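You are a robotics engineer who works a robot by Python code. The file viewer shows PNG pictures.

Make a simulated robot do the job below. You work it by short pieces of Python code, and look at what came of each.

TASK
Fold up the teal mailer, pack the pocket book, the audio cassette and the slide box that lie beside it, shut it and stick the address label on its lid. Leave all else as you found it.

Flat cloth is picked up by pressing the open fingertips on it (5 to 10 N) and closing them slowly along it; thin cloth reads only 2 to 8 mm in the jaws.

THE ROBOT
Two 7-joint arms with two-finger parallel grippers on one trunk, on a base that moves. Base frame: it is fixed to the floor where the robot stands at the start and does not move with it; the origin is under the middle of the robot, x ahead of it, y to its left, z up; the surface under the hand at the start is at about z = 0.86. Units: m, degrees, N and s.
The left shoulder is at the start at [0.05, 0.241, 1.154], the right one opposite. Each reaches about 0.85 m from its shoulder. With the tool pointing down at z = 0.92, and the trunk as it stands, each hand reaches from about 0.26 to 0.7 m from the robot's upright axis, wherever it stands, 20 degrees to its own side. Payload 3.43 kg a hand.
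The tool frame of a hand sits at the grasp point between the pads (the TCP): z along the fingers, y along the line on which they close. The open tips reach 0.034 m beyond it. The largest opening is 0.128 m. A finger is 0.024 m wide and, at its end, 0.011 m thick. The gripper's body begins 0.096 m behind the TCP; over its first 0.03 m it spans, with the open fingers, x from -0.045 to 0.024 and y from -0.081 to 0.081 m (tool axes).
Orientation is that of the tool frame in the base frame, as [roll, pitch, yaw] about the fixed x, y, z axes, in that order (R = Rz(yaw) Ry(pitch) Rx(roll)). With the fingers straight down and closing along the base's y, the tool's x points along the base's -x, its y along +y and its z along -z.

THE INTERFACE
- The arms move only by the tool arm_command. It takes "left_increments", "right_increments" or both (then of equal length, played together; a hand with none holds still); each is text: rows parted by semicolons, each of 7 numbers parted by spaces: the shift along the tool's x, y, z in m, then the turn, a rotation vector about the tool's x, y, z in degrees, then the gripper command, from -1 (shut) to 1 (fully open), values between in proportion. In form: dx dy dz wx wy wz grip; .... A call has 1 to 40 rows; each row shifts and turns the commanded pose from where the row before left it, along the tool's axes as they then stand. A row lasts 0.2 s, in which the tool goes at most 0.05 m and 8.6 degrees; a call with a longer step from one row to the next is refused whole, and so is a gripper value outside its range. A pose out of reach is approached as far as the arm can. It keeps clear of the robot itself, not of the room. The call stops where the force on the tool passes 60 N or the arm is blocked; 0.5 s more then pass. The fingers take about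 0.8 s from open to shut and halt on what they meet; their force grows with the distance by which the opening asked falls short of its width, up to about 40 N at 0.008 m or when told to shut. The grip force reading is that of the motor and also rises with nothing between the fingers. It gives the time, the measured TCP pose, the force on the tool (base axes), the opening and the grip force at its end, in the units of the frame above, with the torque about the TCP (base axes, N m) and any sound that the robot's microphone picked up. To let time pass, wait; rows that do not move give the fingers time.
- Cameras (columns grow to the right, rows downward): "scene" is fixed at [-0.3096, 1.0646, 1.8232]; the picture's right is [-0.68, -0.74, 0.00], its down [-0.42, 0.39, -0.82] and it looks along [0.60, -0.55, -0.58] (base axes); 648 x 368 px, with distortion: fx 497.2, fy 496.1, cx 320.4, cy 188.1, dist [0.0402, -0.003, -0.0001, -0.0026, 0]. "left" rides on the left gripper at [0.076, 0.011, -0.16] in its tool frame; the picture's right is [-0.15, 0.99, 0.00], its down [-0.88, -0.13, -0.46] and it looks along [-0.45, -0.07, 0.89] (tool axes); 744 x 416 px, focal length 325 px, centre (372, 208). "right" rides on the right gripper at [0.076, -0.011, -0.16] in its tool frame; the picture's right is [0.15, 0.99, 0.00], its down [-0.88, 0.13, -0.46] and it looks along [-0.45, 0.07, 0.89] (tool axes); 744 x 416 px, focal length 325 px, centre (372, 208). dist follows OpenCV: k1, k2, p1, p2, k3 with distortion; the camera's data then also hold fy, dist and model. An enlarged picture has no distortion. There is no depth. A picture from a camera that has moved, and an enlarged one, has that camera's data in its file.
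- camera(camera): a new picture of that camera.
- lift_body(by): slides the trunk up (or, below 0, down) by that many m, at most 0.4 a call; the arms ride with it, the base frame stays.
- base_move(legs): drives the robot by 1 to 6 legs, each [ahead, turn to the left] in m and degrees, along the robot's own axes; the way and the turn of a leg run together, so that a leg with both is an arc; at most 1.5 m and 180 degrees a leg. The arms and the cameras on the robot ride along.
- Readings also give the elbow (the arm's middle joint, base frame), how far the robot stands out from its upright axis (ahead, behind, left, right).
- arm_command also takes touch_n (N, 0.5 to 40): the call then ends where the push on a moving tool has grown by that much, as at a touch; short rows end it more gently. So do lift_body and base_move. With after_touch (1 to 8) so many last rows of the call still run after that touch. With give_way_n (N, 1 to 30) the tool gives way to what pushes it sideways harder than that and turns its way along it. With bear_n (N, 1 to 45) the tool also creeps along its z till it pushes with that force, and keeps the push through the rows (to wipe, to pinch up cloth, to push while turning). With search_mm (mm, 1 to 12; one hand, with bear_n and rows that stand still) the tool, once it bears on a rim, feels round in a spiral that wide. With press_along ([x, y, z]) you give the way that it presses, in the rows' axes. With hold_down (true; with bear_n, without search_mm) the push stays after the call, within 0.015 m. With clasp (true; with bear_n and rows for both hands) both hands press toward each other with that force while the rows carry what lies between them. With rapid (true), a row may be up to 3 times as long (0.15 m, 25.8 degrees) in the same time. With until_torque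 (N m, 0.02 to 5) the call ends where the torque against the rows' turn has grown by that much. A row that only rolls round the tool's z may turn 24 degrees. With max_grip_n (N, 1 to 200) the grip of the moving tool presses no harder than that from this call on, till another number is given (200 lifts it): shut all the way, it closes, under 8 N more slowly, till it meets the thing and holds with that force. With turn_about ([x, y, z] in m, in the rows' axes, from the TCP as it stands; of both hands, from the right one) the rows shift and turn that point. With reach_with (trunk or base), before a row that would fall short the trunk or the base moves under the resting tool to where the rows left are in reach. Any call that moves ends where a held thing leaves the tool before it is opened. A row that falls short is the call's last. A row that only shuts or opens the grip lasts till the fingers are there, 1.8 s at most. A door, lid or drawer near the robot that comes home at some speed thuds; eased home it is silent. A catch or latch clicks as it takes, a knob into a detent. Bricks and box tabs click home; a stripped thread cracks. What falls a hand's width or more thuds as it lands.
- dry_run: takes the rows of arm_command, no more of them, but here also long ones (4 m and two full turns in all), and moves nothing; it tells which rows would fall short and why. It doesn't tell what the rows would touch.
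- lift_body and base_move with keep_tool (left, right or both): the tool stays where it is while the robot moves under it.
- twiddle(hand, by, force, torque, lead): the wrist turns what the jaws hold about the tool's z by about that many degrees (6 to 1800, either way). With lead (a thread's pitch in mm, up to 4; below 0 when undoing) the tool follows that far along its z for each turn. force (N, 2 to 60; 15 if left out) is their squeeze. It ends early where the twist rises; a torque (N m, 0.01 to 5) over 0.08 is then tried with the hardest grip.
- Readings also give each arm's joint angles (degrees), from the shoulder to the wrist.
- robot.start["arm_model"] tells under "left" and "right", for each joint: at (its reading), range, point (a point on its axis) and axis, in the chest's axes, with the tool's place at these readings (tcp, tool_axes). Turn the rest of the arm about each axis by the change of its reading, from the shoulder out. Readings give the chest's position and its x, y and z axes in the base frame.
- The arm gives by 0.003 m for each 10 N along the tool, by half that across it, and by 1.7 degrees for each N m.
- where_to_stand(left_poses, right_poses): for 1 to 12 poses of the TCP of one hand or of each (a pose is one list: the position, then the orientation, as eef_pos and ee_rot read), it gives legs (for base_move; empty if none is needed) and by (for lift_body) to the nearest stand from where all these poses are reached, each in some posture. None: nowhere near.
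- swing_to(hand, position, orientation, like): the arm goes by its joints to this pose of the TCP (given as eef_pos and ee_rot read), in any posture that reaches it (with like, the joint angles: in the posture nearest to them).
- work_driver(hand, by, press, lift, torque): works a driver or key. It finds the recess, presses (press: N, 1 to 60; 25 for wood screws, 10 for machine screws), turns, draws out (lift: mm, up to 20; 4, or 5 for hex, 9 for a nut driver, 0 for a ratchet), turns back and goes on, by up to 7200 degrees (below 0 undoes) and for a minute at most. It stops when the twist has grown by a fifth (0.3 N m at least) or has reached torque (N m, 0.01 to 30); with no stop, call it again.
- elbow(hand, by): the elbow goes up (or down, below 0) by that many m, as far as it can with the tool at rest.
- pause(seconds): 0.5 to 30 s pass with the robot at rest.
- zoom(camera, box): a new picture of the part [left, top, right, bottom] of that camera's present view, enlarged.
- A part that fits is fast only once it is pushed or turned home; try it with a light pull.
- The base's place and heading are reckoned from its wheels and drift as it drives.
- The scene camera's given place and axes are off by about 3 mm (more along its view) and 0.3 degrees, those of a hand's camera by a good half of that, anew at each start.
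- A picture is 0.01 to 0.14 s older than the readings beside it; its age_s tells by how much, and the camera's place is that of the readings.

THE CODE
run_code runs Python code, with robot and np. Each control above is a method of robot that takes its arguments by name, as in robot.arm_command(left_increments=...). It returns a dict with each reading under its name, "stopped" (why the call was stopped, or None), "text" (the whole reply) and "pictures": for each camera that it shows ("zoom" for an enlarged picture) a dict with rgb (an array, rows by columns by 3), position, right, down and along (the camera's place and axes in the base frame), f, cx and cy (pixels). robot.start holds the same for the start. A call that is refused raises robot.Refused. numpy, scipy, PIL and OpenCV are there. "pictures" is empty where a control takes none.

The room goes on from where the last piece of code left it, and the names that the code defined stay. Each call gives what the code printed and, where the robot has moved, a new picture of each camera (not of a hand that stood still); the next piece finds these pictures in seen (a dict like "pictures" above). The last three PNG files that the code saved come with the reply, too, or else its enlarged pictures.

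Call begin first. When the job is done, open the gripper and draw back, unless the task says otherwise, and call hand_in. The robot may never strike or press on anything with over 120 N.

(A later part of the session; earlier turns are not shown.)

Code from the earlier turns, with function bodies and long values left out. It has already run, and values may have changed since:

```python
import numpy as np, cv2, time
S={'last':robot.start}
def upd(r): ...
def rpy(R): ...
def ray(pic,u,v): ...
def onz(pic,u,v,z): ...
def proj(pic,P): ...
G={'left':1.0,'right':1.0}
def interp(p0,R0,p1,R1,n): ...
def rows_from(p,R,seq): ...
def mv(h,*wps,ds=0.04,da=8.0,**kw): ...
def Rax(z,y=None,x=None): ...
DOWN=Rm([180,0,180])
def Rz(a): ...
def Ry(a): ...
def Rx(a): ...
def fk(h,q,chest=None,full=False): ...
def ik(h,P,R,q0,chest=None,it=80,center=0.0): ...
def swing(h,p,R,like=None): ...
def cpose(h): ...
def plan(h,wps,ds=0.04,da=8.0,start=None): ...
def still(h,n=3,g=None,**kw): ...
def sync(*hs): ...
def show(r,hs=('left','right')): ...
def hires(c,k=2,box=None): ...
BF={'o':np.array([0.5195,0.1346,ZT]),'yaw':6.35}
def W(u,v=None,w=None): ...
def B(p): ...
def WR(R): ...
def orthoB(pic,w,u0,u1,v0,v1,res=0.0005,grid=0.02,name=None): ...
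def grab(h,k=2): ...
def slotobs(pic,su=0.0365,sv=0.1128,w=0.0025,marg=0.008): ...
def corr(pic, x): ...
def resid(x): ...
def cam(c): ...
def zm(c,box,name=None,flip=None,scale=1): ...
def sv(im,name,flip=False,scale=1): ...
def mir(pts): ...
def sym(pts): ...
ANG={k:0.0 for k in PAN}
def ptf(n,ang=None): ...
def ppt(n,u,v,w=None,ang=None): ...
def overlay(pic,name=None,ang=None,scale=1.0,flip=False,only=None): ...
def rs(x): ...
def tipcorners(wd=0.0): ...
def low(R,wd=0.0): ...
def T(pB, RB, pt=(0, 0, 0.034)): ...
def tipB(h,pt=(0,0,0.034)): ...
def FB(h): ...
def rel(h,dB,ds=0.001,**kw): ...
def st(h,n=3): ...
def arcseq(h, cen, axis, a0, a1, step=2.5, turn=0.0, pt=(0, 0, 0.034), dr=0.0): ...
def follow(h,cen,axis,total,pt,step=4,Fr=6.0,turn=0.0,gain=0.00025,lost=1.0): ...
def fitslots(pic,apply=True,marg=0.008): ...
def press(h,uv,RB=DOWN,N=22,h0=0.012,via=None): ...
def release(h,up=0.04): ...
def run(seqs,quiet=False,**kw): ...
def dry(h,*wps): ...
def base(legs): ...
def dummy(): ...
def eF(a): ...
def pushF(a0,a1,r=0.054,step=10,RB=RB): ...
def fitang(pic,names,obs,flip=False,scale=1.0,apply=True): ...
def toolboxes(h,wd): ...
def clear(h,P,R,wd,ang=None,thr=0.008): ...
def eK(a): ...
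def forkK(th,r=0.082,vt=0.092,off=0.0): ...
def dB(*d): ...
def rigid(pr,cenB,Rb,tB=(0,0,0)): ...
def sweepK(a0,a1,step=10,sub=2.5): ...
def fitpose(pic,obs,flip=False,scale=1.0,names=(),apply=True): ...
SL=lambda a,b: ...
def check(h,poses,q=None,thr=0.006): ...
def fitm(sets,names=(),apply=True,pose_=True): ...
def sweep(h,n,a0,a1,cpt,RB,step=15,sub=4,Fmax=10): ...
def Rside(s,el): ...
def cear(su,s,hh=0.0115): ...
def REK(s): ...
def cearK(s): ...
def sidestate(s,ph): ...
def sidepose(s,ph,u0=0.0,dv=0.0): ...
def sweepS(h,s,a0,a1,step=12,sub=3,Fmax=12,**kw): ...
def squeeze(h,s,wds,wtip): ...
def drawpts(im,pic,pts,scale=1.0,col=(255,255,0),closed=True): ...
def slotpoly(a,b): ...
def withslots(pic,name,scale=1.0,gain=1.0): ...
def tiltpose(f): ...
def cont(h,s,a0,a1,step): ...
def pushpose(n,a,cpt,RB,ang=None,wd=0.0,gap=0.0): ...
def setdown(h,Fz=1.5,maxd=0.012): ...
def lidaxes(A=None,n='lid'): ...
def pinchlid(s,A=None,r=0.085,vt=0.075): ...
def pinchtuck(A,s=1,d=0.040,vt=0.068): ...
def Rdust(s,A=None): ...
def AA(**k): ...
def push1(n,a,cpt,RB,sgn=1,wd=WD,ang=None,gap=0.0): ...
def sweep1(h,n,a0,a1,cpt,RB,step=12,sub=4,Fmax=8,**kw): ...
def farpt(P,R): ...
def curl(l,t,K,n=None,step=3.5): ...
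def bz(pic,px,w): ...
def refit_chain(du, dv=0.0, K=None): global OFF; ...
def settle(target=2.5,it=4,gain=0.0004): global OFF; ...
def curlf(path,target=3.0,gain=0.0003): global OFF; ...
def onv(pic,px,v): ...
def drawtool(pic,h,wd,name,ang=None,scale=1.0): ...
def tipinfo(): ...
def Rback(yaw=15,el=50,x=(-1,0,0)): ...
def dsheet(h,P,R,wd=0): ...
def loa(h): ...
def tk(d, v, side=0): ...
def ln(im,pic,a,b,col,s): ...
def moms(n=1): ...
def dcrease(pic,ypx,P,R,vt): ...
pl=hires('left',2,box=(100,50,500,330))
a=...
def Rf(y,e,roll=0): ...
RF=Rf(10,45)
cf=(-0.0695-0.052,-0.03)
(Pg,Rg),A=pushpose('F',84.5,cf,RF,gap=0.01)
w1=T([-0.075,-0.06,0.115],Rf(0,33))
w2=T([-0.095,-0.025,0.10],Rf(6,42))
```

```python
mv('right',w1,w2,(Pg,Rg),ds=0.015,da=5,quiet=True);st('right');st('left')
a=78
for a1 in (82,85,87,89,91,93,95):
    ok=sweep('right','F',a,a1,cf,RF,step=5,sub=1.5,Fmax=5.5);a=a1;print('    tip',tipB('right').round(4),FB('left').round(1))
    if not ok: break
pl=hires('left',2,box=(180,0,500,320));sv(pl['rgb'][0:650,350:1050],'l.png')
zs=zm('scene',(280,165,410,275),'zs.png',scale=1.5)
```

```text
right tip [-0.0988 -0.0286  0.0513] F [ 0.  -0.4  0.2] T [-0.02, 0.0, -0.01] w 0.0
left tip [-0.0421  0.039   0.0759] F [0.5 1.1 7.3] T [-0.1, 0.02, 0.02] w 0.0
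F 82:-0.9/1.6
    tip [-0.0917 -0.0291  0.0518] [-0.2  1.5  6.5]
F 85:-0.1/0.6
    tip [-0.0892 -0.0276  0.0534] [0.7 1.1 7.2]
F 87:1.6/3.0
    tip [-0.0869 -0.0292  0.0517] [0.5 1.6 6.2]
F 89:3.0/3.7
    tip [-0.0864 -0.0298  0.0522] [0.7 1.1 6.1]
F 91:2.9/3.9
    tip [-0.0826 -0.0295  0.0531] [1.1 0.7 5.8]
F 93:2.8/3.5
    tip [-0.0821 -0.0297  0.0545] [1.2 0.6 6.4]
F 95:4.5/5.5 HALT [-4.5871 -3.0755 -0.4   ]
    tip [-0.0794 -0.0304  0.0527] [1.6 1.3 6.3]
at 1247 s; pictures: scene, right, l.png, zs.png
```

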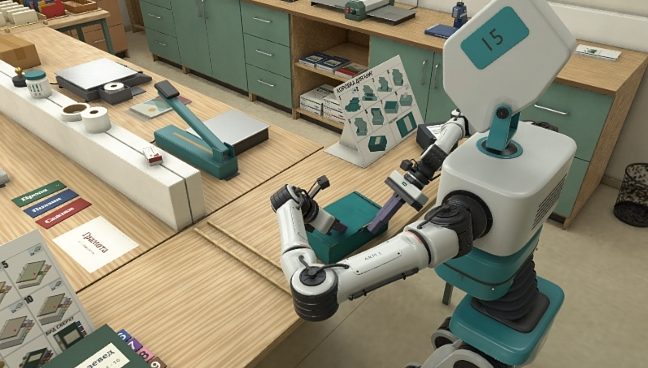

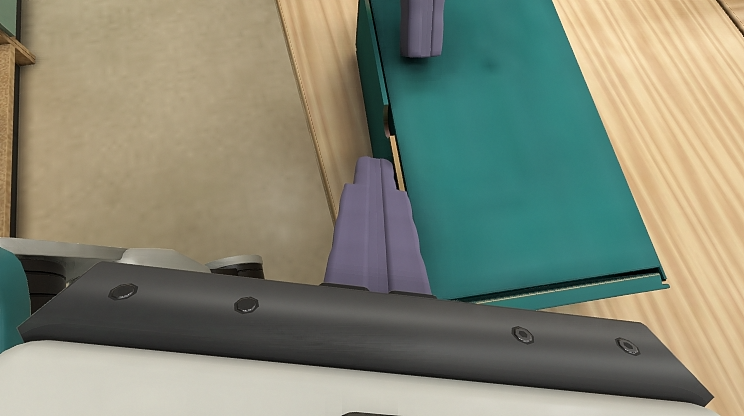

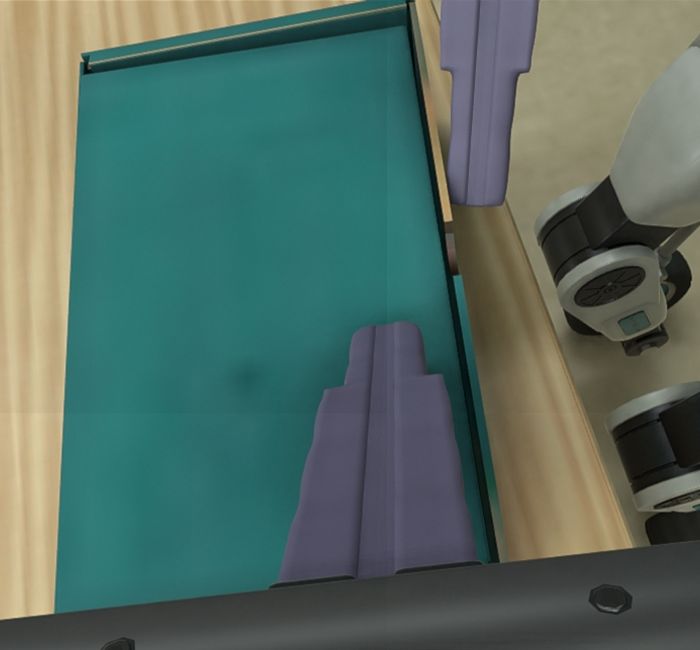

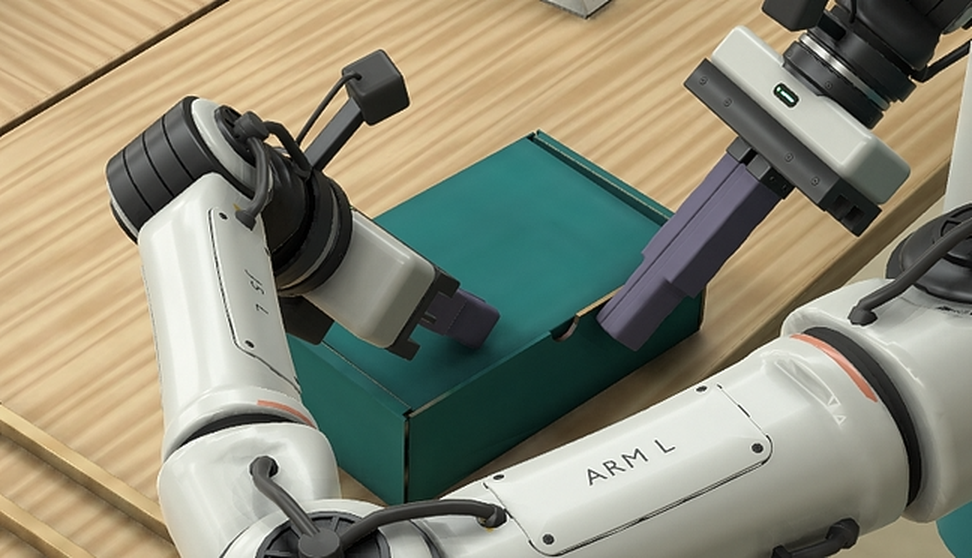

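```python
for i in range(2):
    r=upd(robot.pause(seconds=30));print(FB('left').round(1),FB('right').round(1))
a=95
for a1 in (91,87,83,78):
    sweep('right','F',a,a1,cf,RF,step=5,sub=1.5,Fmax=8);a=a1
pl=hires('left',2,box=(180,0,500,320));sv(pl['rgb'][0:650,350:1050],'l.png')
zs=zm('scene',(280,165,410,275),'zs.png',scale=1.5)
```

```text
[1.5 1.5 4.8] [-3.  -0.  -0.7]
[1.3 1.8 6. ] [-1.5  0.3 -1.3]
F 91:1.0/1.3
F 87:-0.8/1.0
F 83:0.1/0.1
F 78:0.8/1.1
at 1312 s; pictures: scene, right, l.png, zs.png
```

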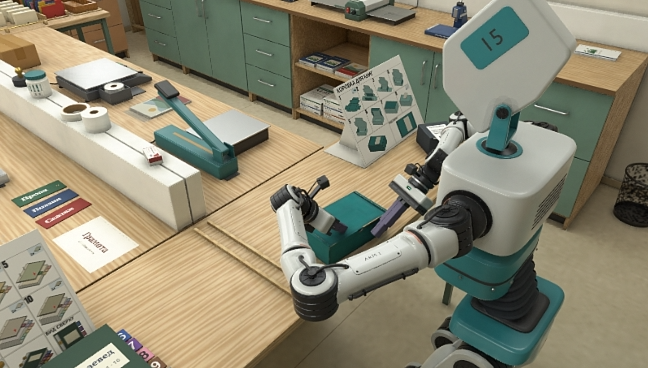

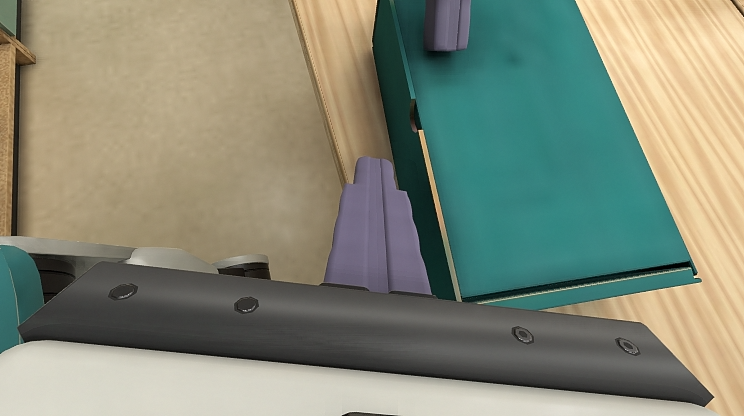

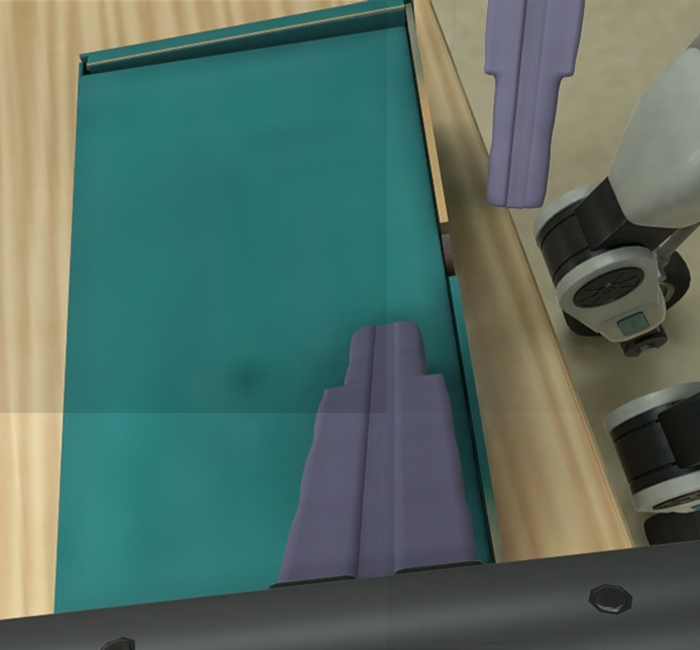

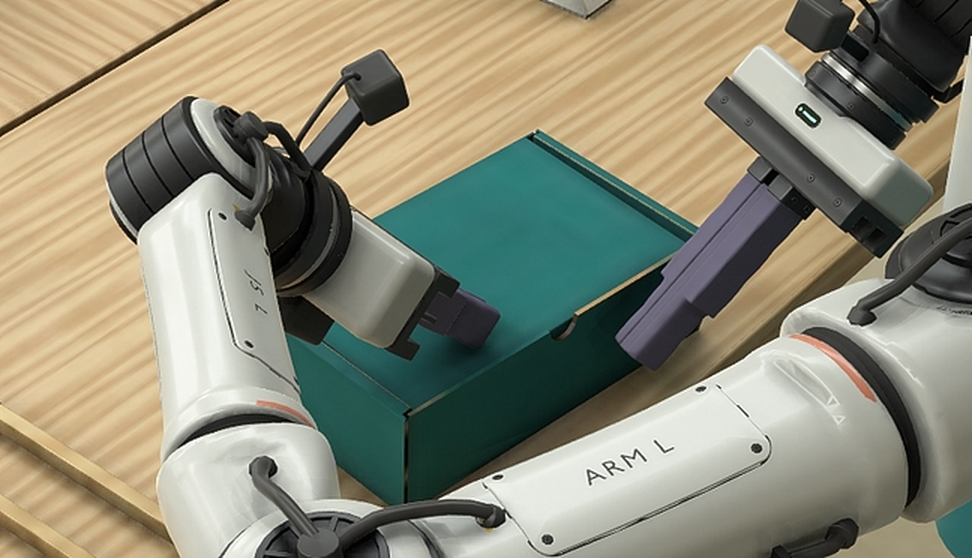

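```python
ANG['F']=91
P,R=cpose('left')
for dz in (0.003,0.006,0.010,0.02):
    run({'left':[(P+[0,0,dz],R,-1)]*4},quiet=True);print(tipB('left').round(4),FB('left').round(1))
mv('left',(P+dB(0,0.06,0.06),R),ds=0.02,quiet=True)
r=upd(robot.pause(seconds=5))
pr=hires('right',2);sv(pr['rgb'],'r.png')
zs=zm('scene',(280,165,410,275),'zs.png',scale=1.5)
```

```text
[-0.042   0.0386  0.0763] [0.6 0.9 0.4]
[-0.0418  0.0395  0.0792] [-0.2 -0.1 -0.2]
[-0.0422  0.0394  0.0829] [-0.5  0.1 -0.3]
[-0.0428  0.0401  0.0938] [-0.5  0.5 -0.5]
at 1322 s; pictures: scene, left, r.png, zs.png
```

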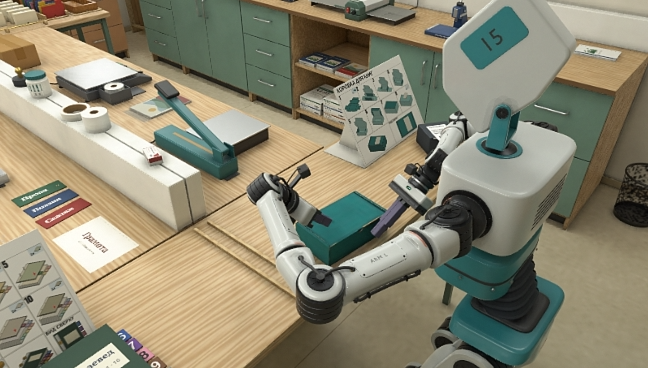

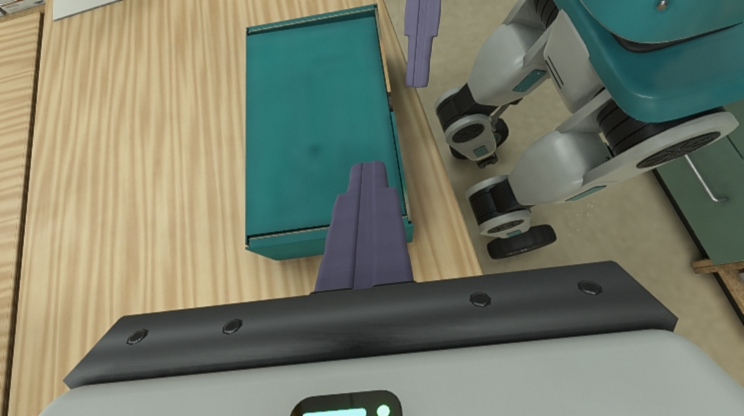

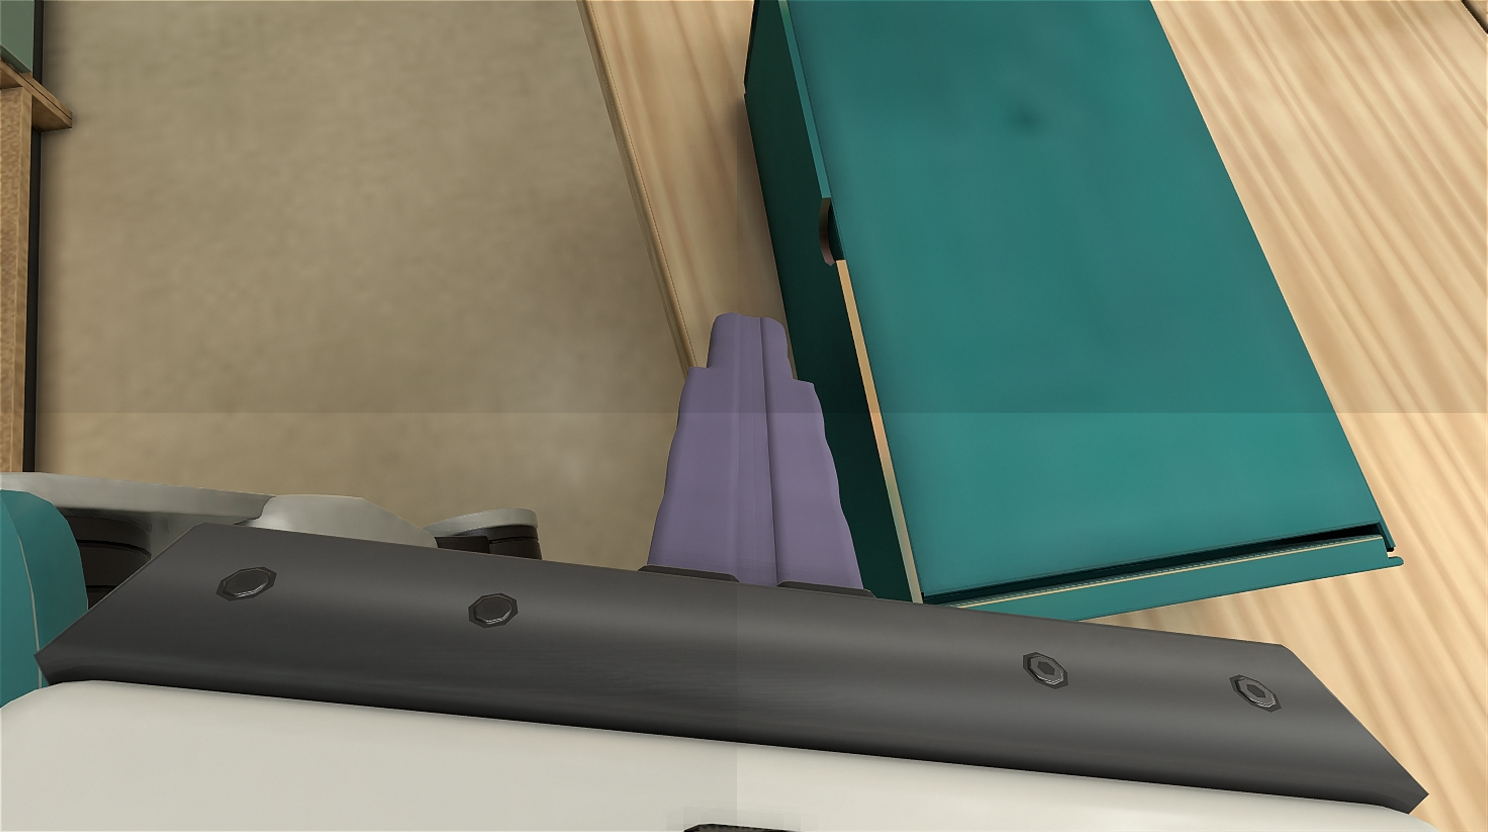

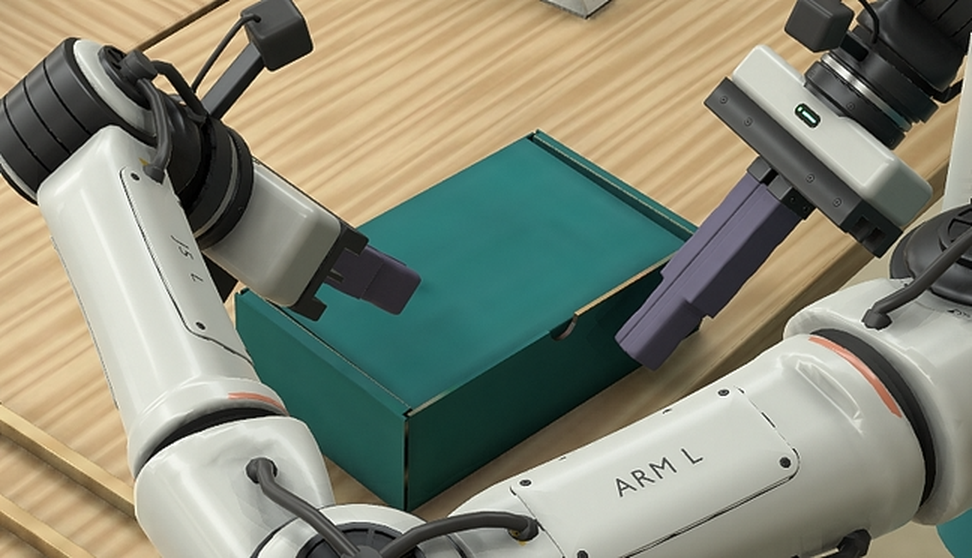

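```python
P,R=cpose('right')
mv('right',(P+dB(0,0,0.06),R),(P+dB(0.08,-0.02,0.11),R),ds=0.02,quiet=True);st('right');print(S['last']['right_joint angles'])
print(DOWN, robot.start['right_joint angles'], robot.start['right_eef_pos'],robot.start['right_ee_rot'])
z=zm('scene',(405,105,475,165),'zd.png',scale=1.5)
z=zm('scene',(330,50,430,170),'zsheet.png',scale=2)
Rlook=Rz(-25)@DOWN
r=dry('right',(np.array([0.47,0.0,1.08]),Rz(30)@DOWN),(np.array([0.46,-0.22,1.08]),Rlook))
```

```text
right tip [-0.0146 -0.0488  0.1599] F [ 0.8  0.3 -0.5] T [0.0, 0.02, -0.01] w 0.0
[86.4, 34.9, -76.2, 127.3, -105.5, 59.4, 28.3]
[[-1.  0.  0.]
 [ 0.  1.  0.]
 [ 0.  0. -1.]] [120.6, 19.6, -90.1, 69.5, -65.7, 108.9, -125.9] [0.488, -0.1096, 1.1754] [179.8, 0.1, 179.9]
every row is in reach
at 1325 s; pictures: scene, right, zd.png, zsheet.png
```

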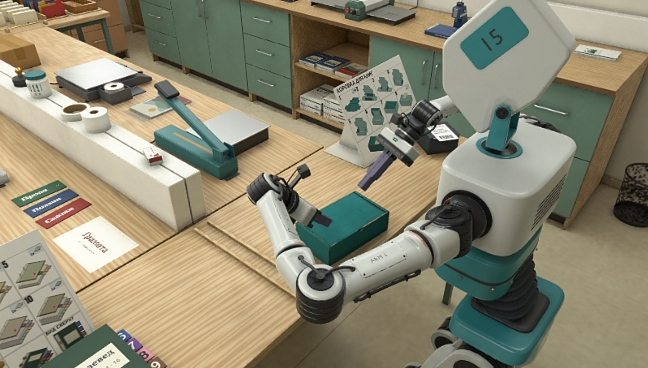

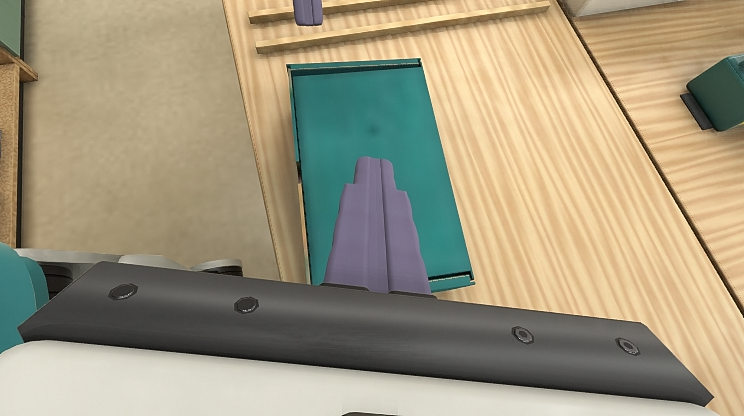

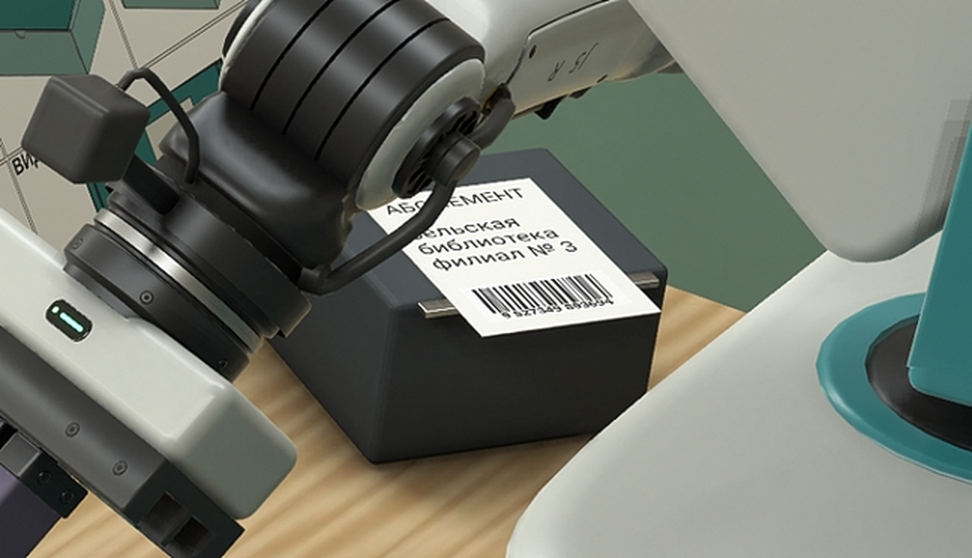

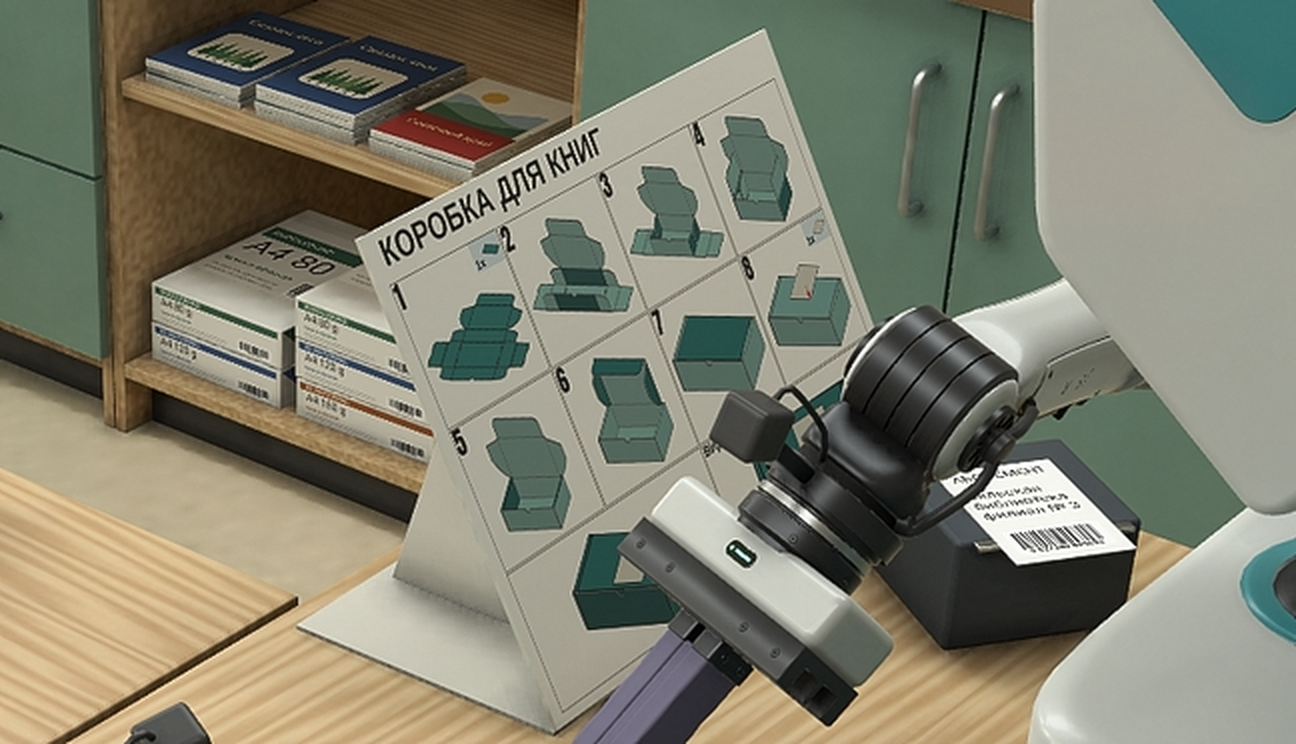

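```python
mv('right',(np.array([0.47,0.0,1.08]),Rz(30)@DOWN),(np.array([0.47,-0.24,1.06]),Rlook,1),ds=0.035,quiet=True);still('right',3)
pA=hires('right',2);sv(pA['rgb'],'r.png')
sA=zm('scene',(405,105,475,165),'zd.png',scale=2)
```

```text
t=1331.0 stop=None
 right p=[0.4696, -0.2385, 1.0589] r=[-180.0, 0.0, 155.2] F=[0.7, -0.5, 0.2] T=[0.02, -0.03, 0.01] w=0.1277 gf=0.1 q=[ 107   76  -83  114  -76  109 -108]
at 1331 s; pictures: scene, right, r.png, zd.png
```

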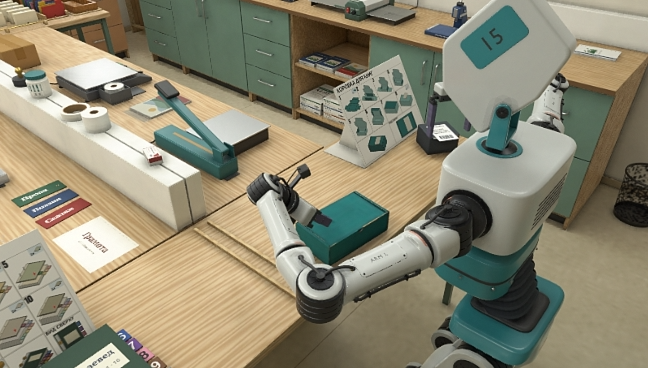

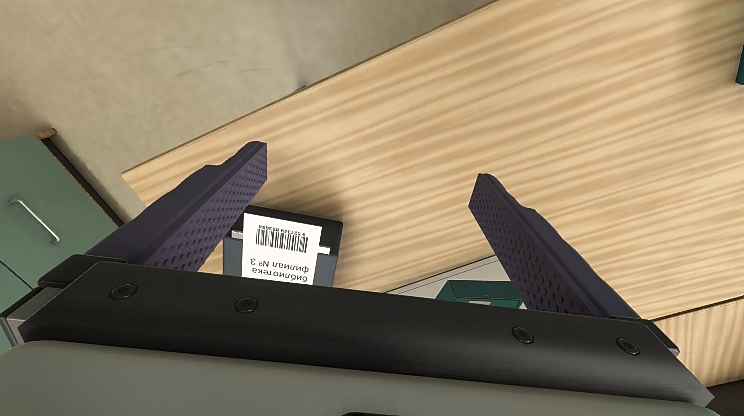

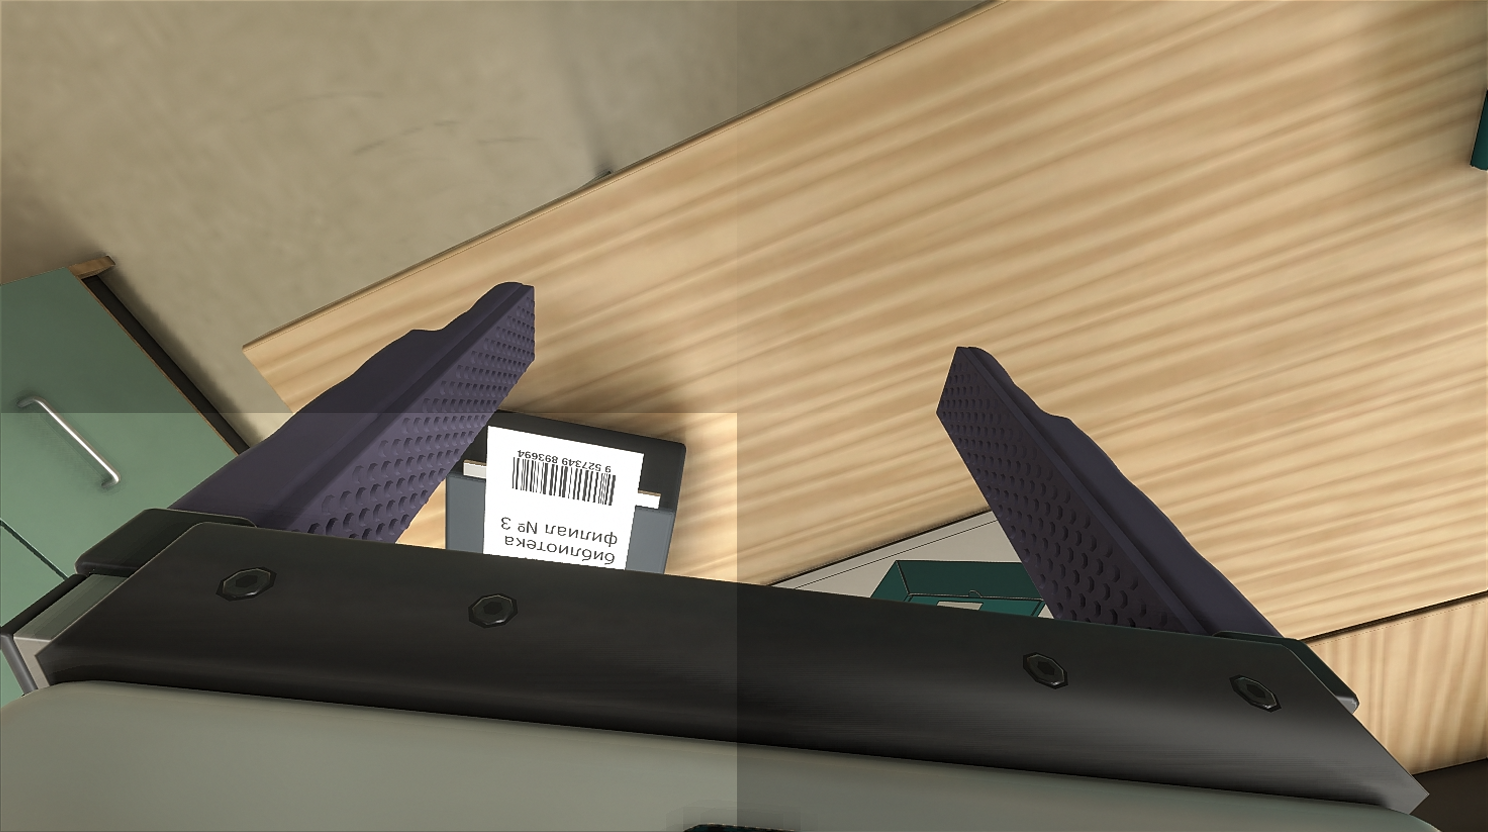

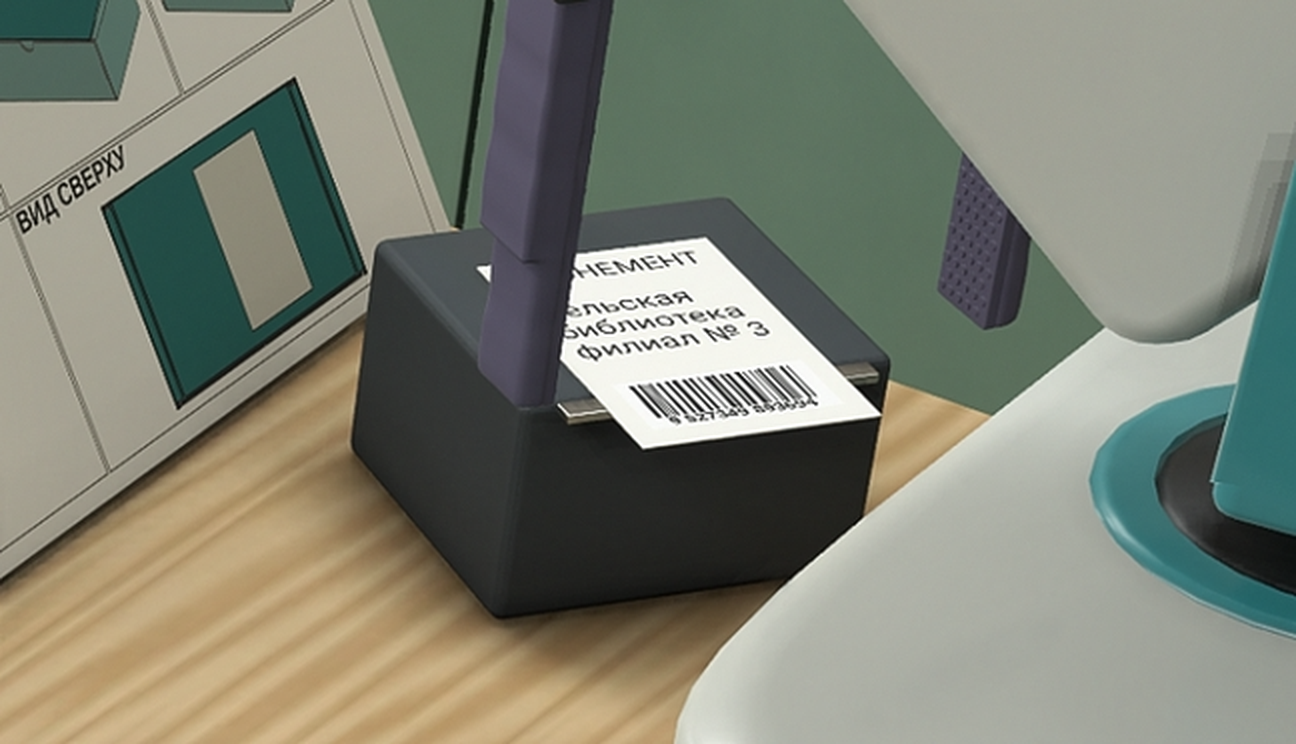

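```python
def tri2(obs):
    A=np.zeros((3,3));b=np.zeros(3);rs=[]
    for pic,px,s in obs:
        o,d=ray(pic,px[0]/s,px[1]/s);d=d/np.linalg.norm(d);M=np.eye(3)-np.outer(d,d);A+=M;b+=M@o;rs.append((o,M))
    x=np.linalg.solve(A,b);return x,[round(float(np.linalg.norm(M@(x-o)))*1000,1) for o,M in rs]
for nm,a,b in (('NL',(643,454),(643,448)),('NR',(488,427),(881,414)),('barL',(660,495),(568,415)),('barR',(464,463),(877,375))):
    print(nm,*tri2([(pA,a,1),(sA,b,2)]))
def Rdir(yaw,el,xup=True):
    y_,e_=np.radians(yaw),np.radians(el)
    z=np.array([np.cos(y_)*np.cos(e_),np.sin(y_)*np.cos(e_),-np.sin(e_)])
    return Rax(z,x=[0,0,1] if xup else [0,0,-1])
Rl2=Rdir(-20,75,False)
r=dry('right',(np.array([0.50,-0.33,1.05]),Rl2))
```

```text
NL [ 0.5407 -0.3118  0.9355] [0.2, 0.2]
NR [ 0.5047 -0.3785  0.9359] [0.2, 0.2]
barL [ 0.5668 -0.3121  0.9353] [0.6, 0.6]
barR [ 0.5207 -0.4006  0.934 ] [0.2, 0.2]
every row is in reach
at 1331 s; pictures: scene
```

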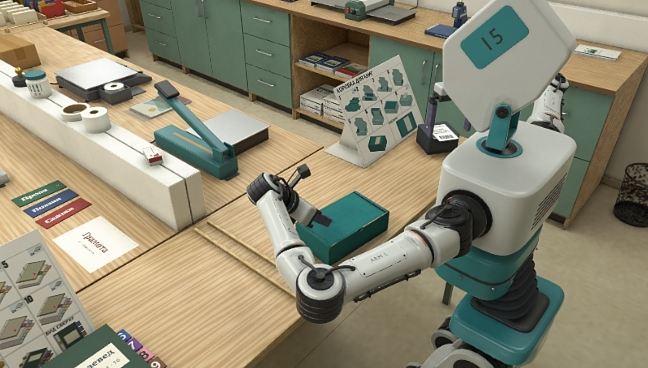

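```python
mv('right',(np.array([0.53,-0.31,1.05]),Rl2),ds=0.03,quiet=True);still('right',3)
pB_=hires('right',2);sv(pB_['rgb'],'r.png')
sB=zm('scene',(405,105,475,165),'zd.png',scale=2)
```

```text
t=1332.9 stop=None
 right p=[0.5302, -0.3098, 1.0491] r=[-179.9, 14.8, 160.0] F=[0.8, -0.4, 0.1] T=[0.02, -0.02, -0.01] w=0.1277 gf=0.1 q=[ 106   81  -84  111  -92  102 -126]
at 1333 s; pictures: scene, right, r.png, zd.png
```

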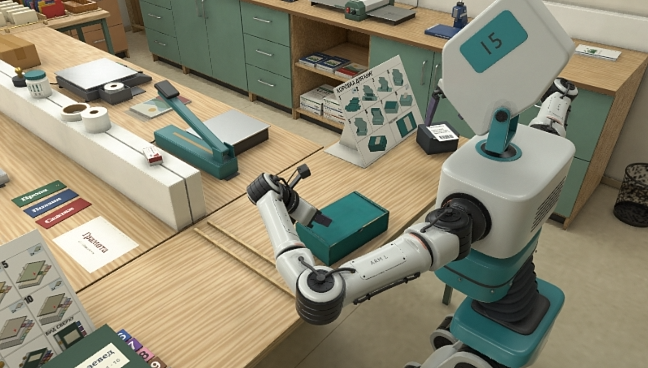

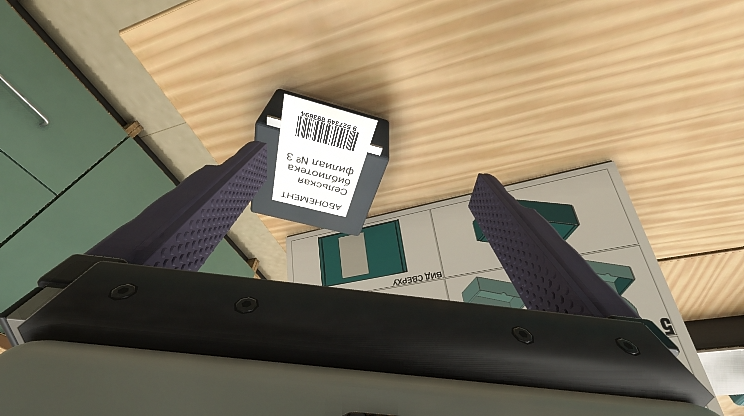

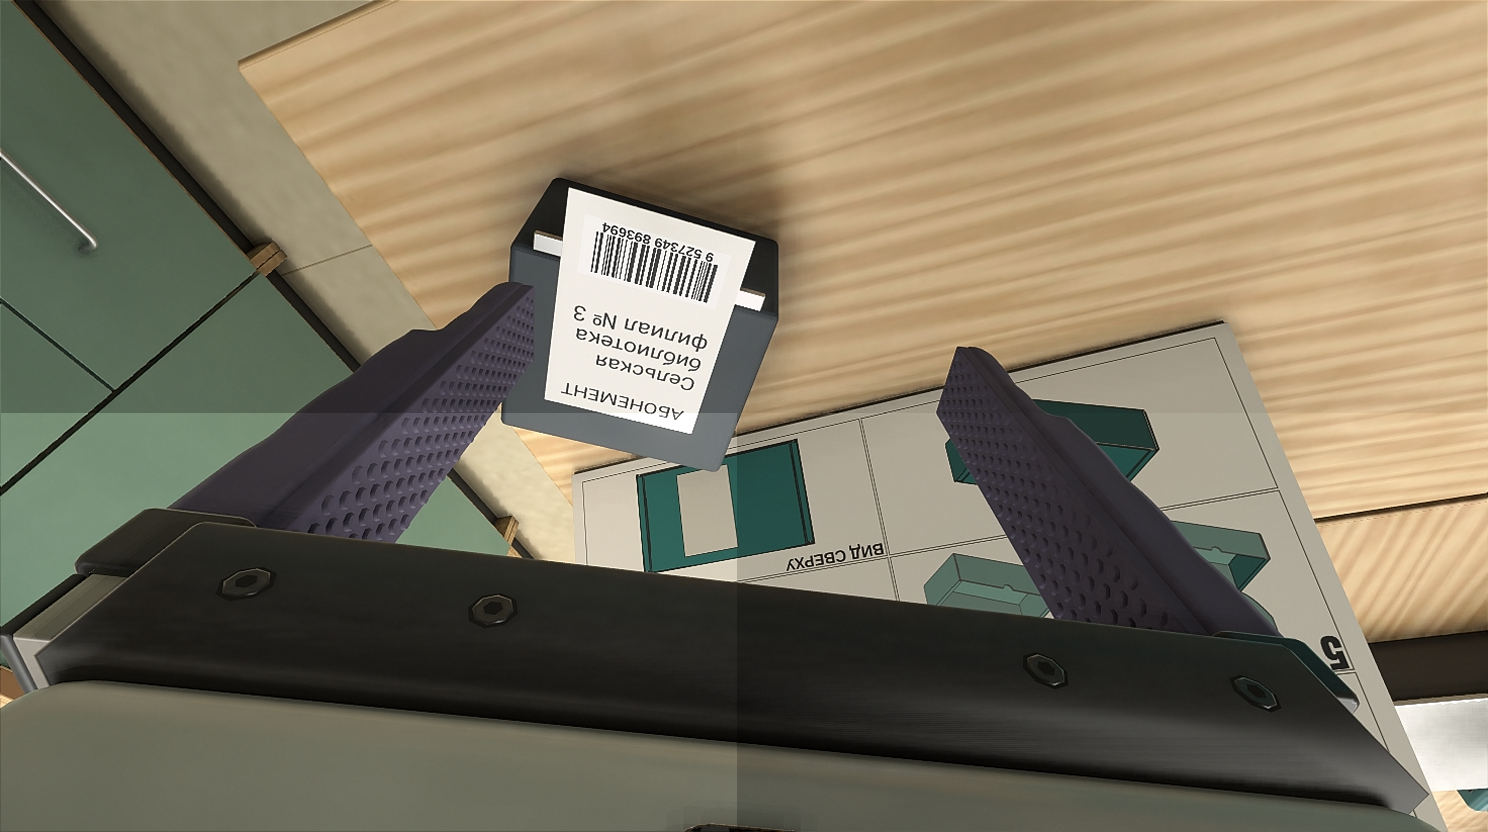

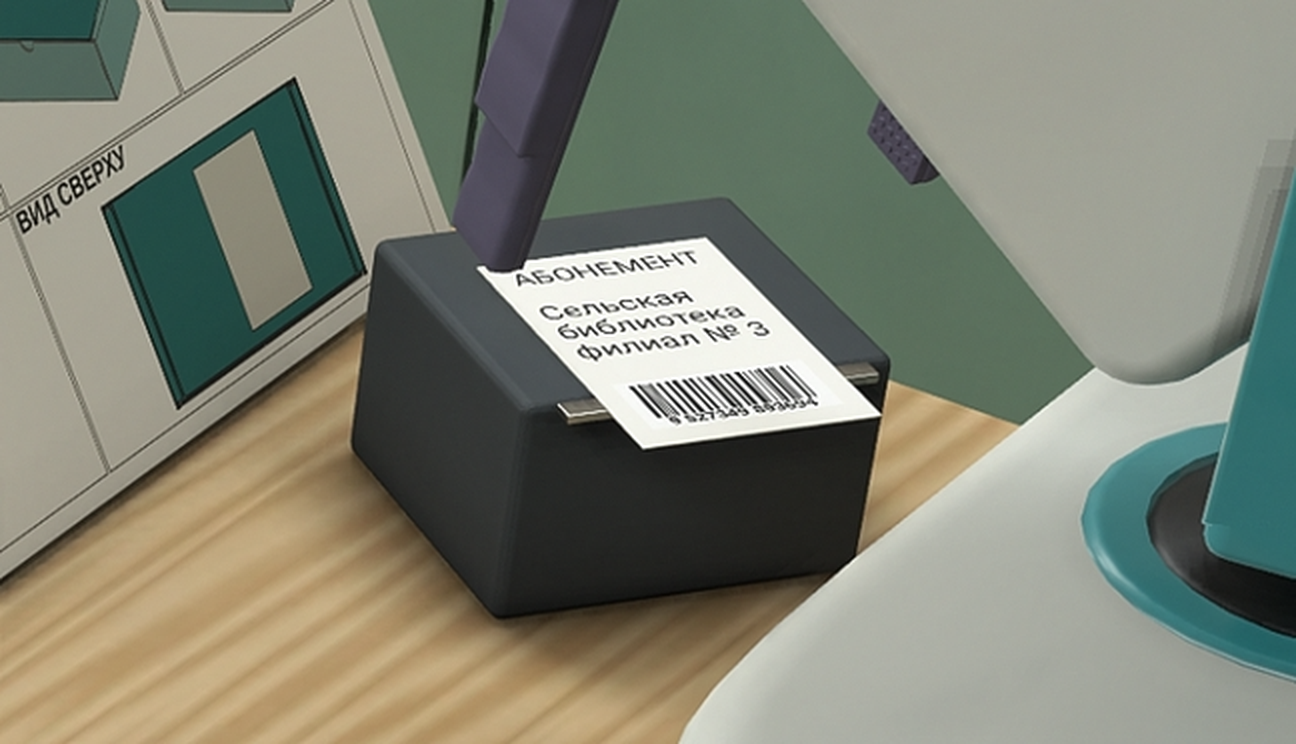

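```python
LC={}
for nm,a,b,c0 in (('NL',(756,240),(643,448),(643,454)),('NR',(569,187),(881,414),(488,427)),('FR',(545,399),(707,238),None),('FL',(692,434),None,None),('barL',(766,294),(568,415),(660,495)),('barR',(534,233),(877,375),(464,463))):
    obs=[(pB_,a,1)]+([(sB,b,2)] if b else [])+([(pA,c0,1)] if c0 else [])
    x=tri2(obs) if len(obs)>1 else (onz(pB_,a[0],a[1],0.9357),0)
    LC[nm]=x[0];print(nm,*x, onz(pB_,a[0],a[1],0.9357))
print('len',np.linalg.norm(LC['FR']-LC['NR']),np.linalg.norm(LC['FL']-LC['NL']),'wid',np.linalg.norm(LC['NL']-LC['NR']),np.linalg.norm(LC['FL']-LC['FR']))
for nm,a,b in (('disp bottom NL',None,(500,617)),('disp bottom FL',None,(352,448))): print(nm,onz(sB,b[0]/2,b[1]/2,0.86))
# homography of the sheet's top view (scene zoom): outer box corners -> box coords
src=np.float32([(103,207),(295,78),(366,272),(178,409)]);dst=np.float32([(0.0715,0.1205),(0.0715,-0.1205),(-0.0715,-0.1205),(-0.0715,0.1205)])
Hh=cv2.getPerspectiveTransform(src,dst)
print(cv2.perspectiveTransform(np.float32([[(193,169),(253,129),(313,288),(253,330)]]),Hh).round(4))
src=np.float32([(815,544),(648,572),(637,475),(797,439)]);Hh=cv2.getPerspectiveTransform(src,dst)
print(cv2.perspectiveTransform(np.float32([[(738,547),(685,557),(677,474),(728,463)]]),Hh).round(4))
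```

```text
NL [ 0.5405 -0.3112  0.9361] [0.5, 0.1, 0.5] [ 0.5411 -0.3109  0.9357]
NR [ 0.5047 -0.3781  0.9362] [0.4, 0.1, 0.4] [ 0.5051 -0.378   0.9357]
FR [ 0.6038 -0.4315  0.9369] [0.5, 0.5] [ 0.6054 -0.4323  0.9357]
FL [ 0.6421 -0.3655  0.9357] 0 [ 0.6421 -0.3655  0.9357]
barL [ 0.5667 -0.3118  0.9355] [0.2, 0.6, 0.7] [ 0.5667 -0.3117  0.9357]
barR [ 0.5208 -0.4006  0.934 ] [0.3, 0.0, 0.3] [ 0.5205 -0.3997  0.9357]
len 0.11263430756327776 0.11512490987297082 wid 0.07584930838044686 0.07627666168461944
disp bottom NL [ 0.5814 -0.3134  0.86  ]
disp bottom FL [ 0.6753 -0.3628  0.86  ]
[[[ 0.0586  0.0184]
  [ 0.0582 -0.0574]
  [-0.0584 -0.059 ]
  [-0.0576  0.0178]]]
[[[ 0.0583  0.0169]
  [ 0.0594 -0.0615]
  [-0.0599 -0.0577]
  [-0.0596  0.02  ]]]
at 1333 s; pictures: none, as the robot has not moved
```

```python
print('cabinet foot behind',onz(pr,35,470,0).round(2),onz(pr,45,60,0).round(2))
LN=(LC['NL']+LC['NR'])/2;ld=((LC['FL']+LC['FR'])/2-LN);ld[2]=0;ld/=np.linalg.norm(ld);lyaw=np.degrees(np.arctan2(ld[1],ld[0]));print(LN,lyaw,'edge yaw',np.degrees(np.arctan2(*(LC['NL']-LC['NR'])[[1,0]]))-90)
def Rpinch(yaw,pitch,camside):
    y_,e_=np.radians(yaw),np.radians(pitch)
    z=np.array([np.cos(y_)*np.cos(e_),np.sin(y_)*np.cos(e_),-np.sin(e_)])
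    return Rax(z,x=camside*np.array([-np.sin(y_),np.cos(y_),0]))
def tipP(t,R): return np.array(t)-R@[0,0,0.034]
for cs_ in (1,-1):
    poses=[]
    for t,yw,pt in ((LN+0.016*ld,lyaw,14),(LN-0.04*ld,lyaw,14),(LN+0.03*ld+[0,0,0.07],lyaw,35),(W(-0.041,-0.02,0.085),BF['yaw'],14),(W(-0.03,-0.02,0.14),BF['yaw'],25),(W(-0.09,-0.02,0.09),BF['yaw'],14)):
        R=Rpinch(yw,pt,cs_);poses.append([float(x) for x in list(tipP(t,R))+list(rpy(R))])
    lp=[]
    for t in (W(0.05,-0.02,0.08),W(-0.04,-0.02,0.08)):
        R=Rdir(-70,50);lp.append([float(x) for x in list(tipP(t,R))+list(rpy(R))])
    print(cs_,robot.where_to_stand(right_poses=poses,left_poses=lp)['text'][:300])
print(S['last']['text'])
```

```text
cabinet foot behind [-0.59  0.56  0.  ] [-0.68  1.39  0.  ]
[ 0.5226 -0.3446  0.9361] -28.21137916096649 edge yaw -28.20963123900625
1 legs: [[0.0, -45.0], [-0.2121, 0.0], [0.0, 30.0]]
by: 0.0
-1 legs: [[0.0, -45.0], [-0.2121, 0.0], [0.0, 30.0]]
by: 0.0
time: 1332.9
left_eef_pos: [0.4316, 0.3722, 1.0176]
left_ee_rot: [-180.0, -44.7, -92.3]
left_force: [0.1, -0.3, 0.6]
left_mean force: [-0.14, -0.19, 0.21]
left_torque: [0.01, 0.0, 0.01]
left_gripper_width: 0.0
left_finger_force: 27.7
left_joint angles: [81.9, 75.7, -74.5, 104.5, -48.1, 81.8, -69.9]
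left_elbow: [0.1594, 0.6371, 1.1451]
right_eef_pos: [0.5302, -0.3098, 1.0491]
right_ee_rot: [-179.9, 14.8, 160.0]
right_force: [0.8, -0.4, 0.1]
right_mean force: [-0.57, -0.2, -0.03]
right_torque: [0.02, -0.02, -0.01]
right_gripper_width: 0.1277
right_finger_force: 0.1
right_joint angles: [106.0, 81.4, -83.5, 110.9, -92.1, 101.5, -125.9]
right_elbow: [0.2381, -0.4433, 1.1733]
right joints allow a turn about the tool's z of: [290.0, -40.0]
trunk travel left (down, up): [-0.325, 0.076]
robot x, y, heading: [0.0684, 0.0864, 5.9]
stands out: [0.473, 0.28, 0.599, 0.606]
chest position: [0.0684, 0.0852, 1.1518]
chest axes: [[0.9946, 0.1037, 0.0], [-0.1037, 0.9946, 0.0], [0.0, 0.0, 1.0]]
at 1333 s; pictures: scene
```

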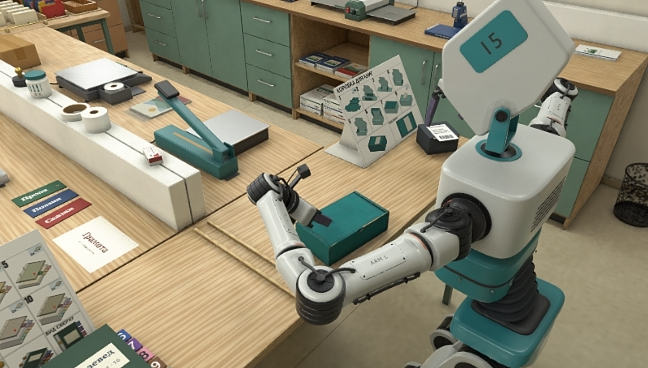

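```python
P,R=cpose('left')
Rn=Rz(-35)@Rdir(-92,30)
r=dry('left',(np.array([0.42,0.42,1.06]),Rn))
if 'every row is in reach' in r['text']:
    mv('left',(np.array([0.42,0.42,1.06]),Rn),quiet=True);still('left',2)
pl=hires('left',2);im=np.ascontiguousarray(pl['rgb']).copy()
for x in (-0.3,-0.4,-0.5,-0.6):
    pts=np.array([[x,y,0] for y in np.linspace(-1.0,0.4,29)]);ok_=((pts-pl['position'])@pl['along'])>0.1
    uv=proj(pl,pts[ok_]);cv2.polylines(im,[np.round(uv).astype(np.int32)],False,(255,60,0),1,cv2.LINE_AA);cv2.putText(im,str(x),tuple(np.round(uv[len(uv)//2]).astype(int).tolist()),0,0.6,(255,255,0),1)
sv(im,'l.png')
```

```text
every row is in reach
t=1335.2 stop=None
 left p=[0.4207, 0.4208, 1.0572] r=[179.6, -60.1, -126.6] F=[-0.4, -0.8, 0.1] T=[-0.01, -0.01, 0.0] w=0.0000 gf=28.3 q=[  97   59  -98   72  -30  115 -106]
at 1335 s; pictures: scene, left, l.png
```

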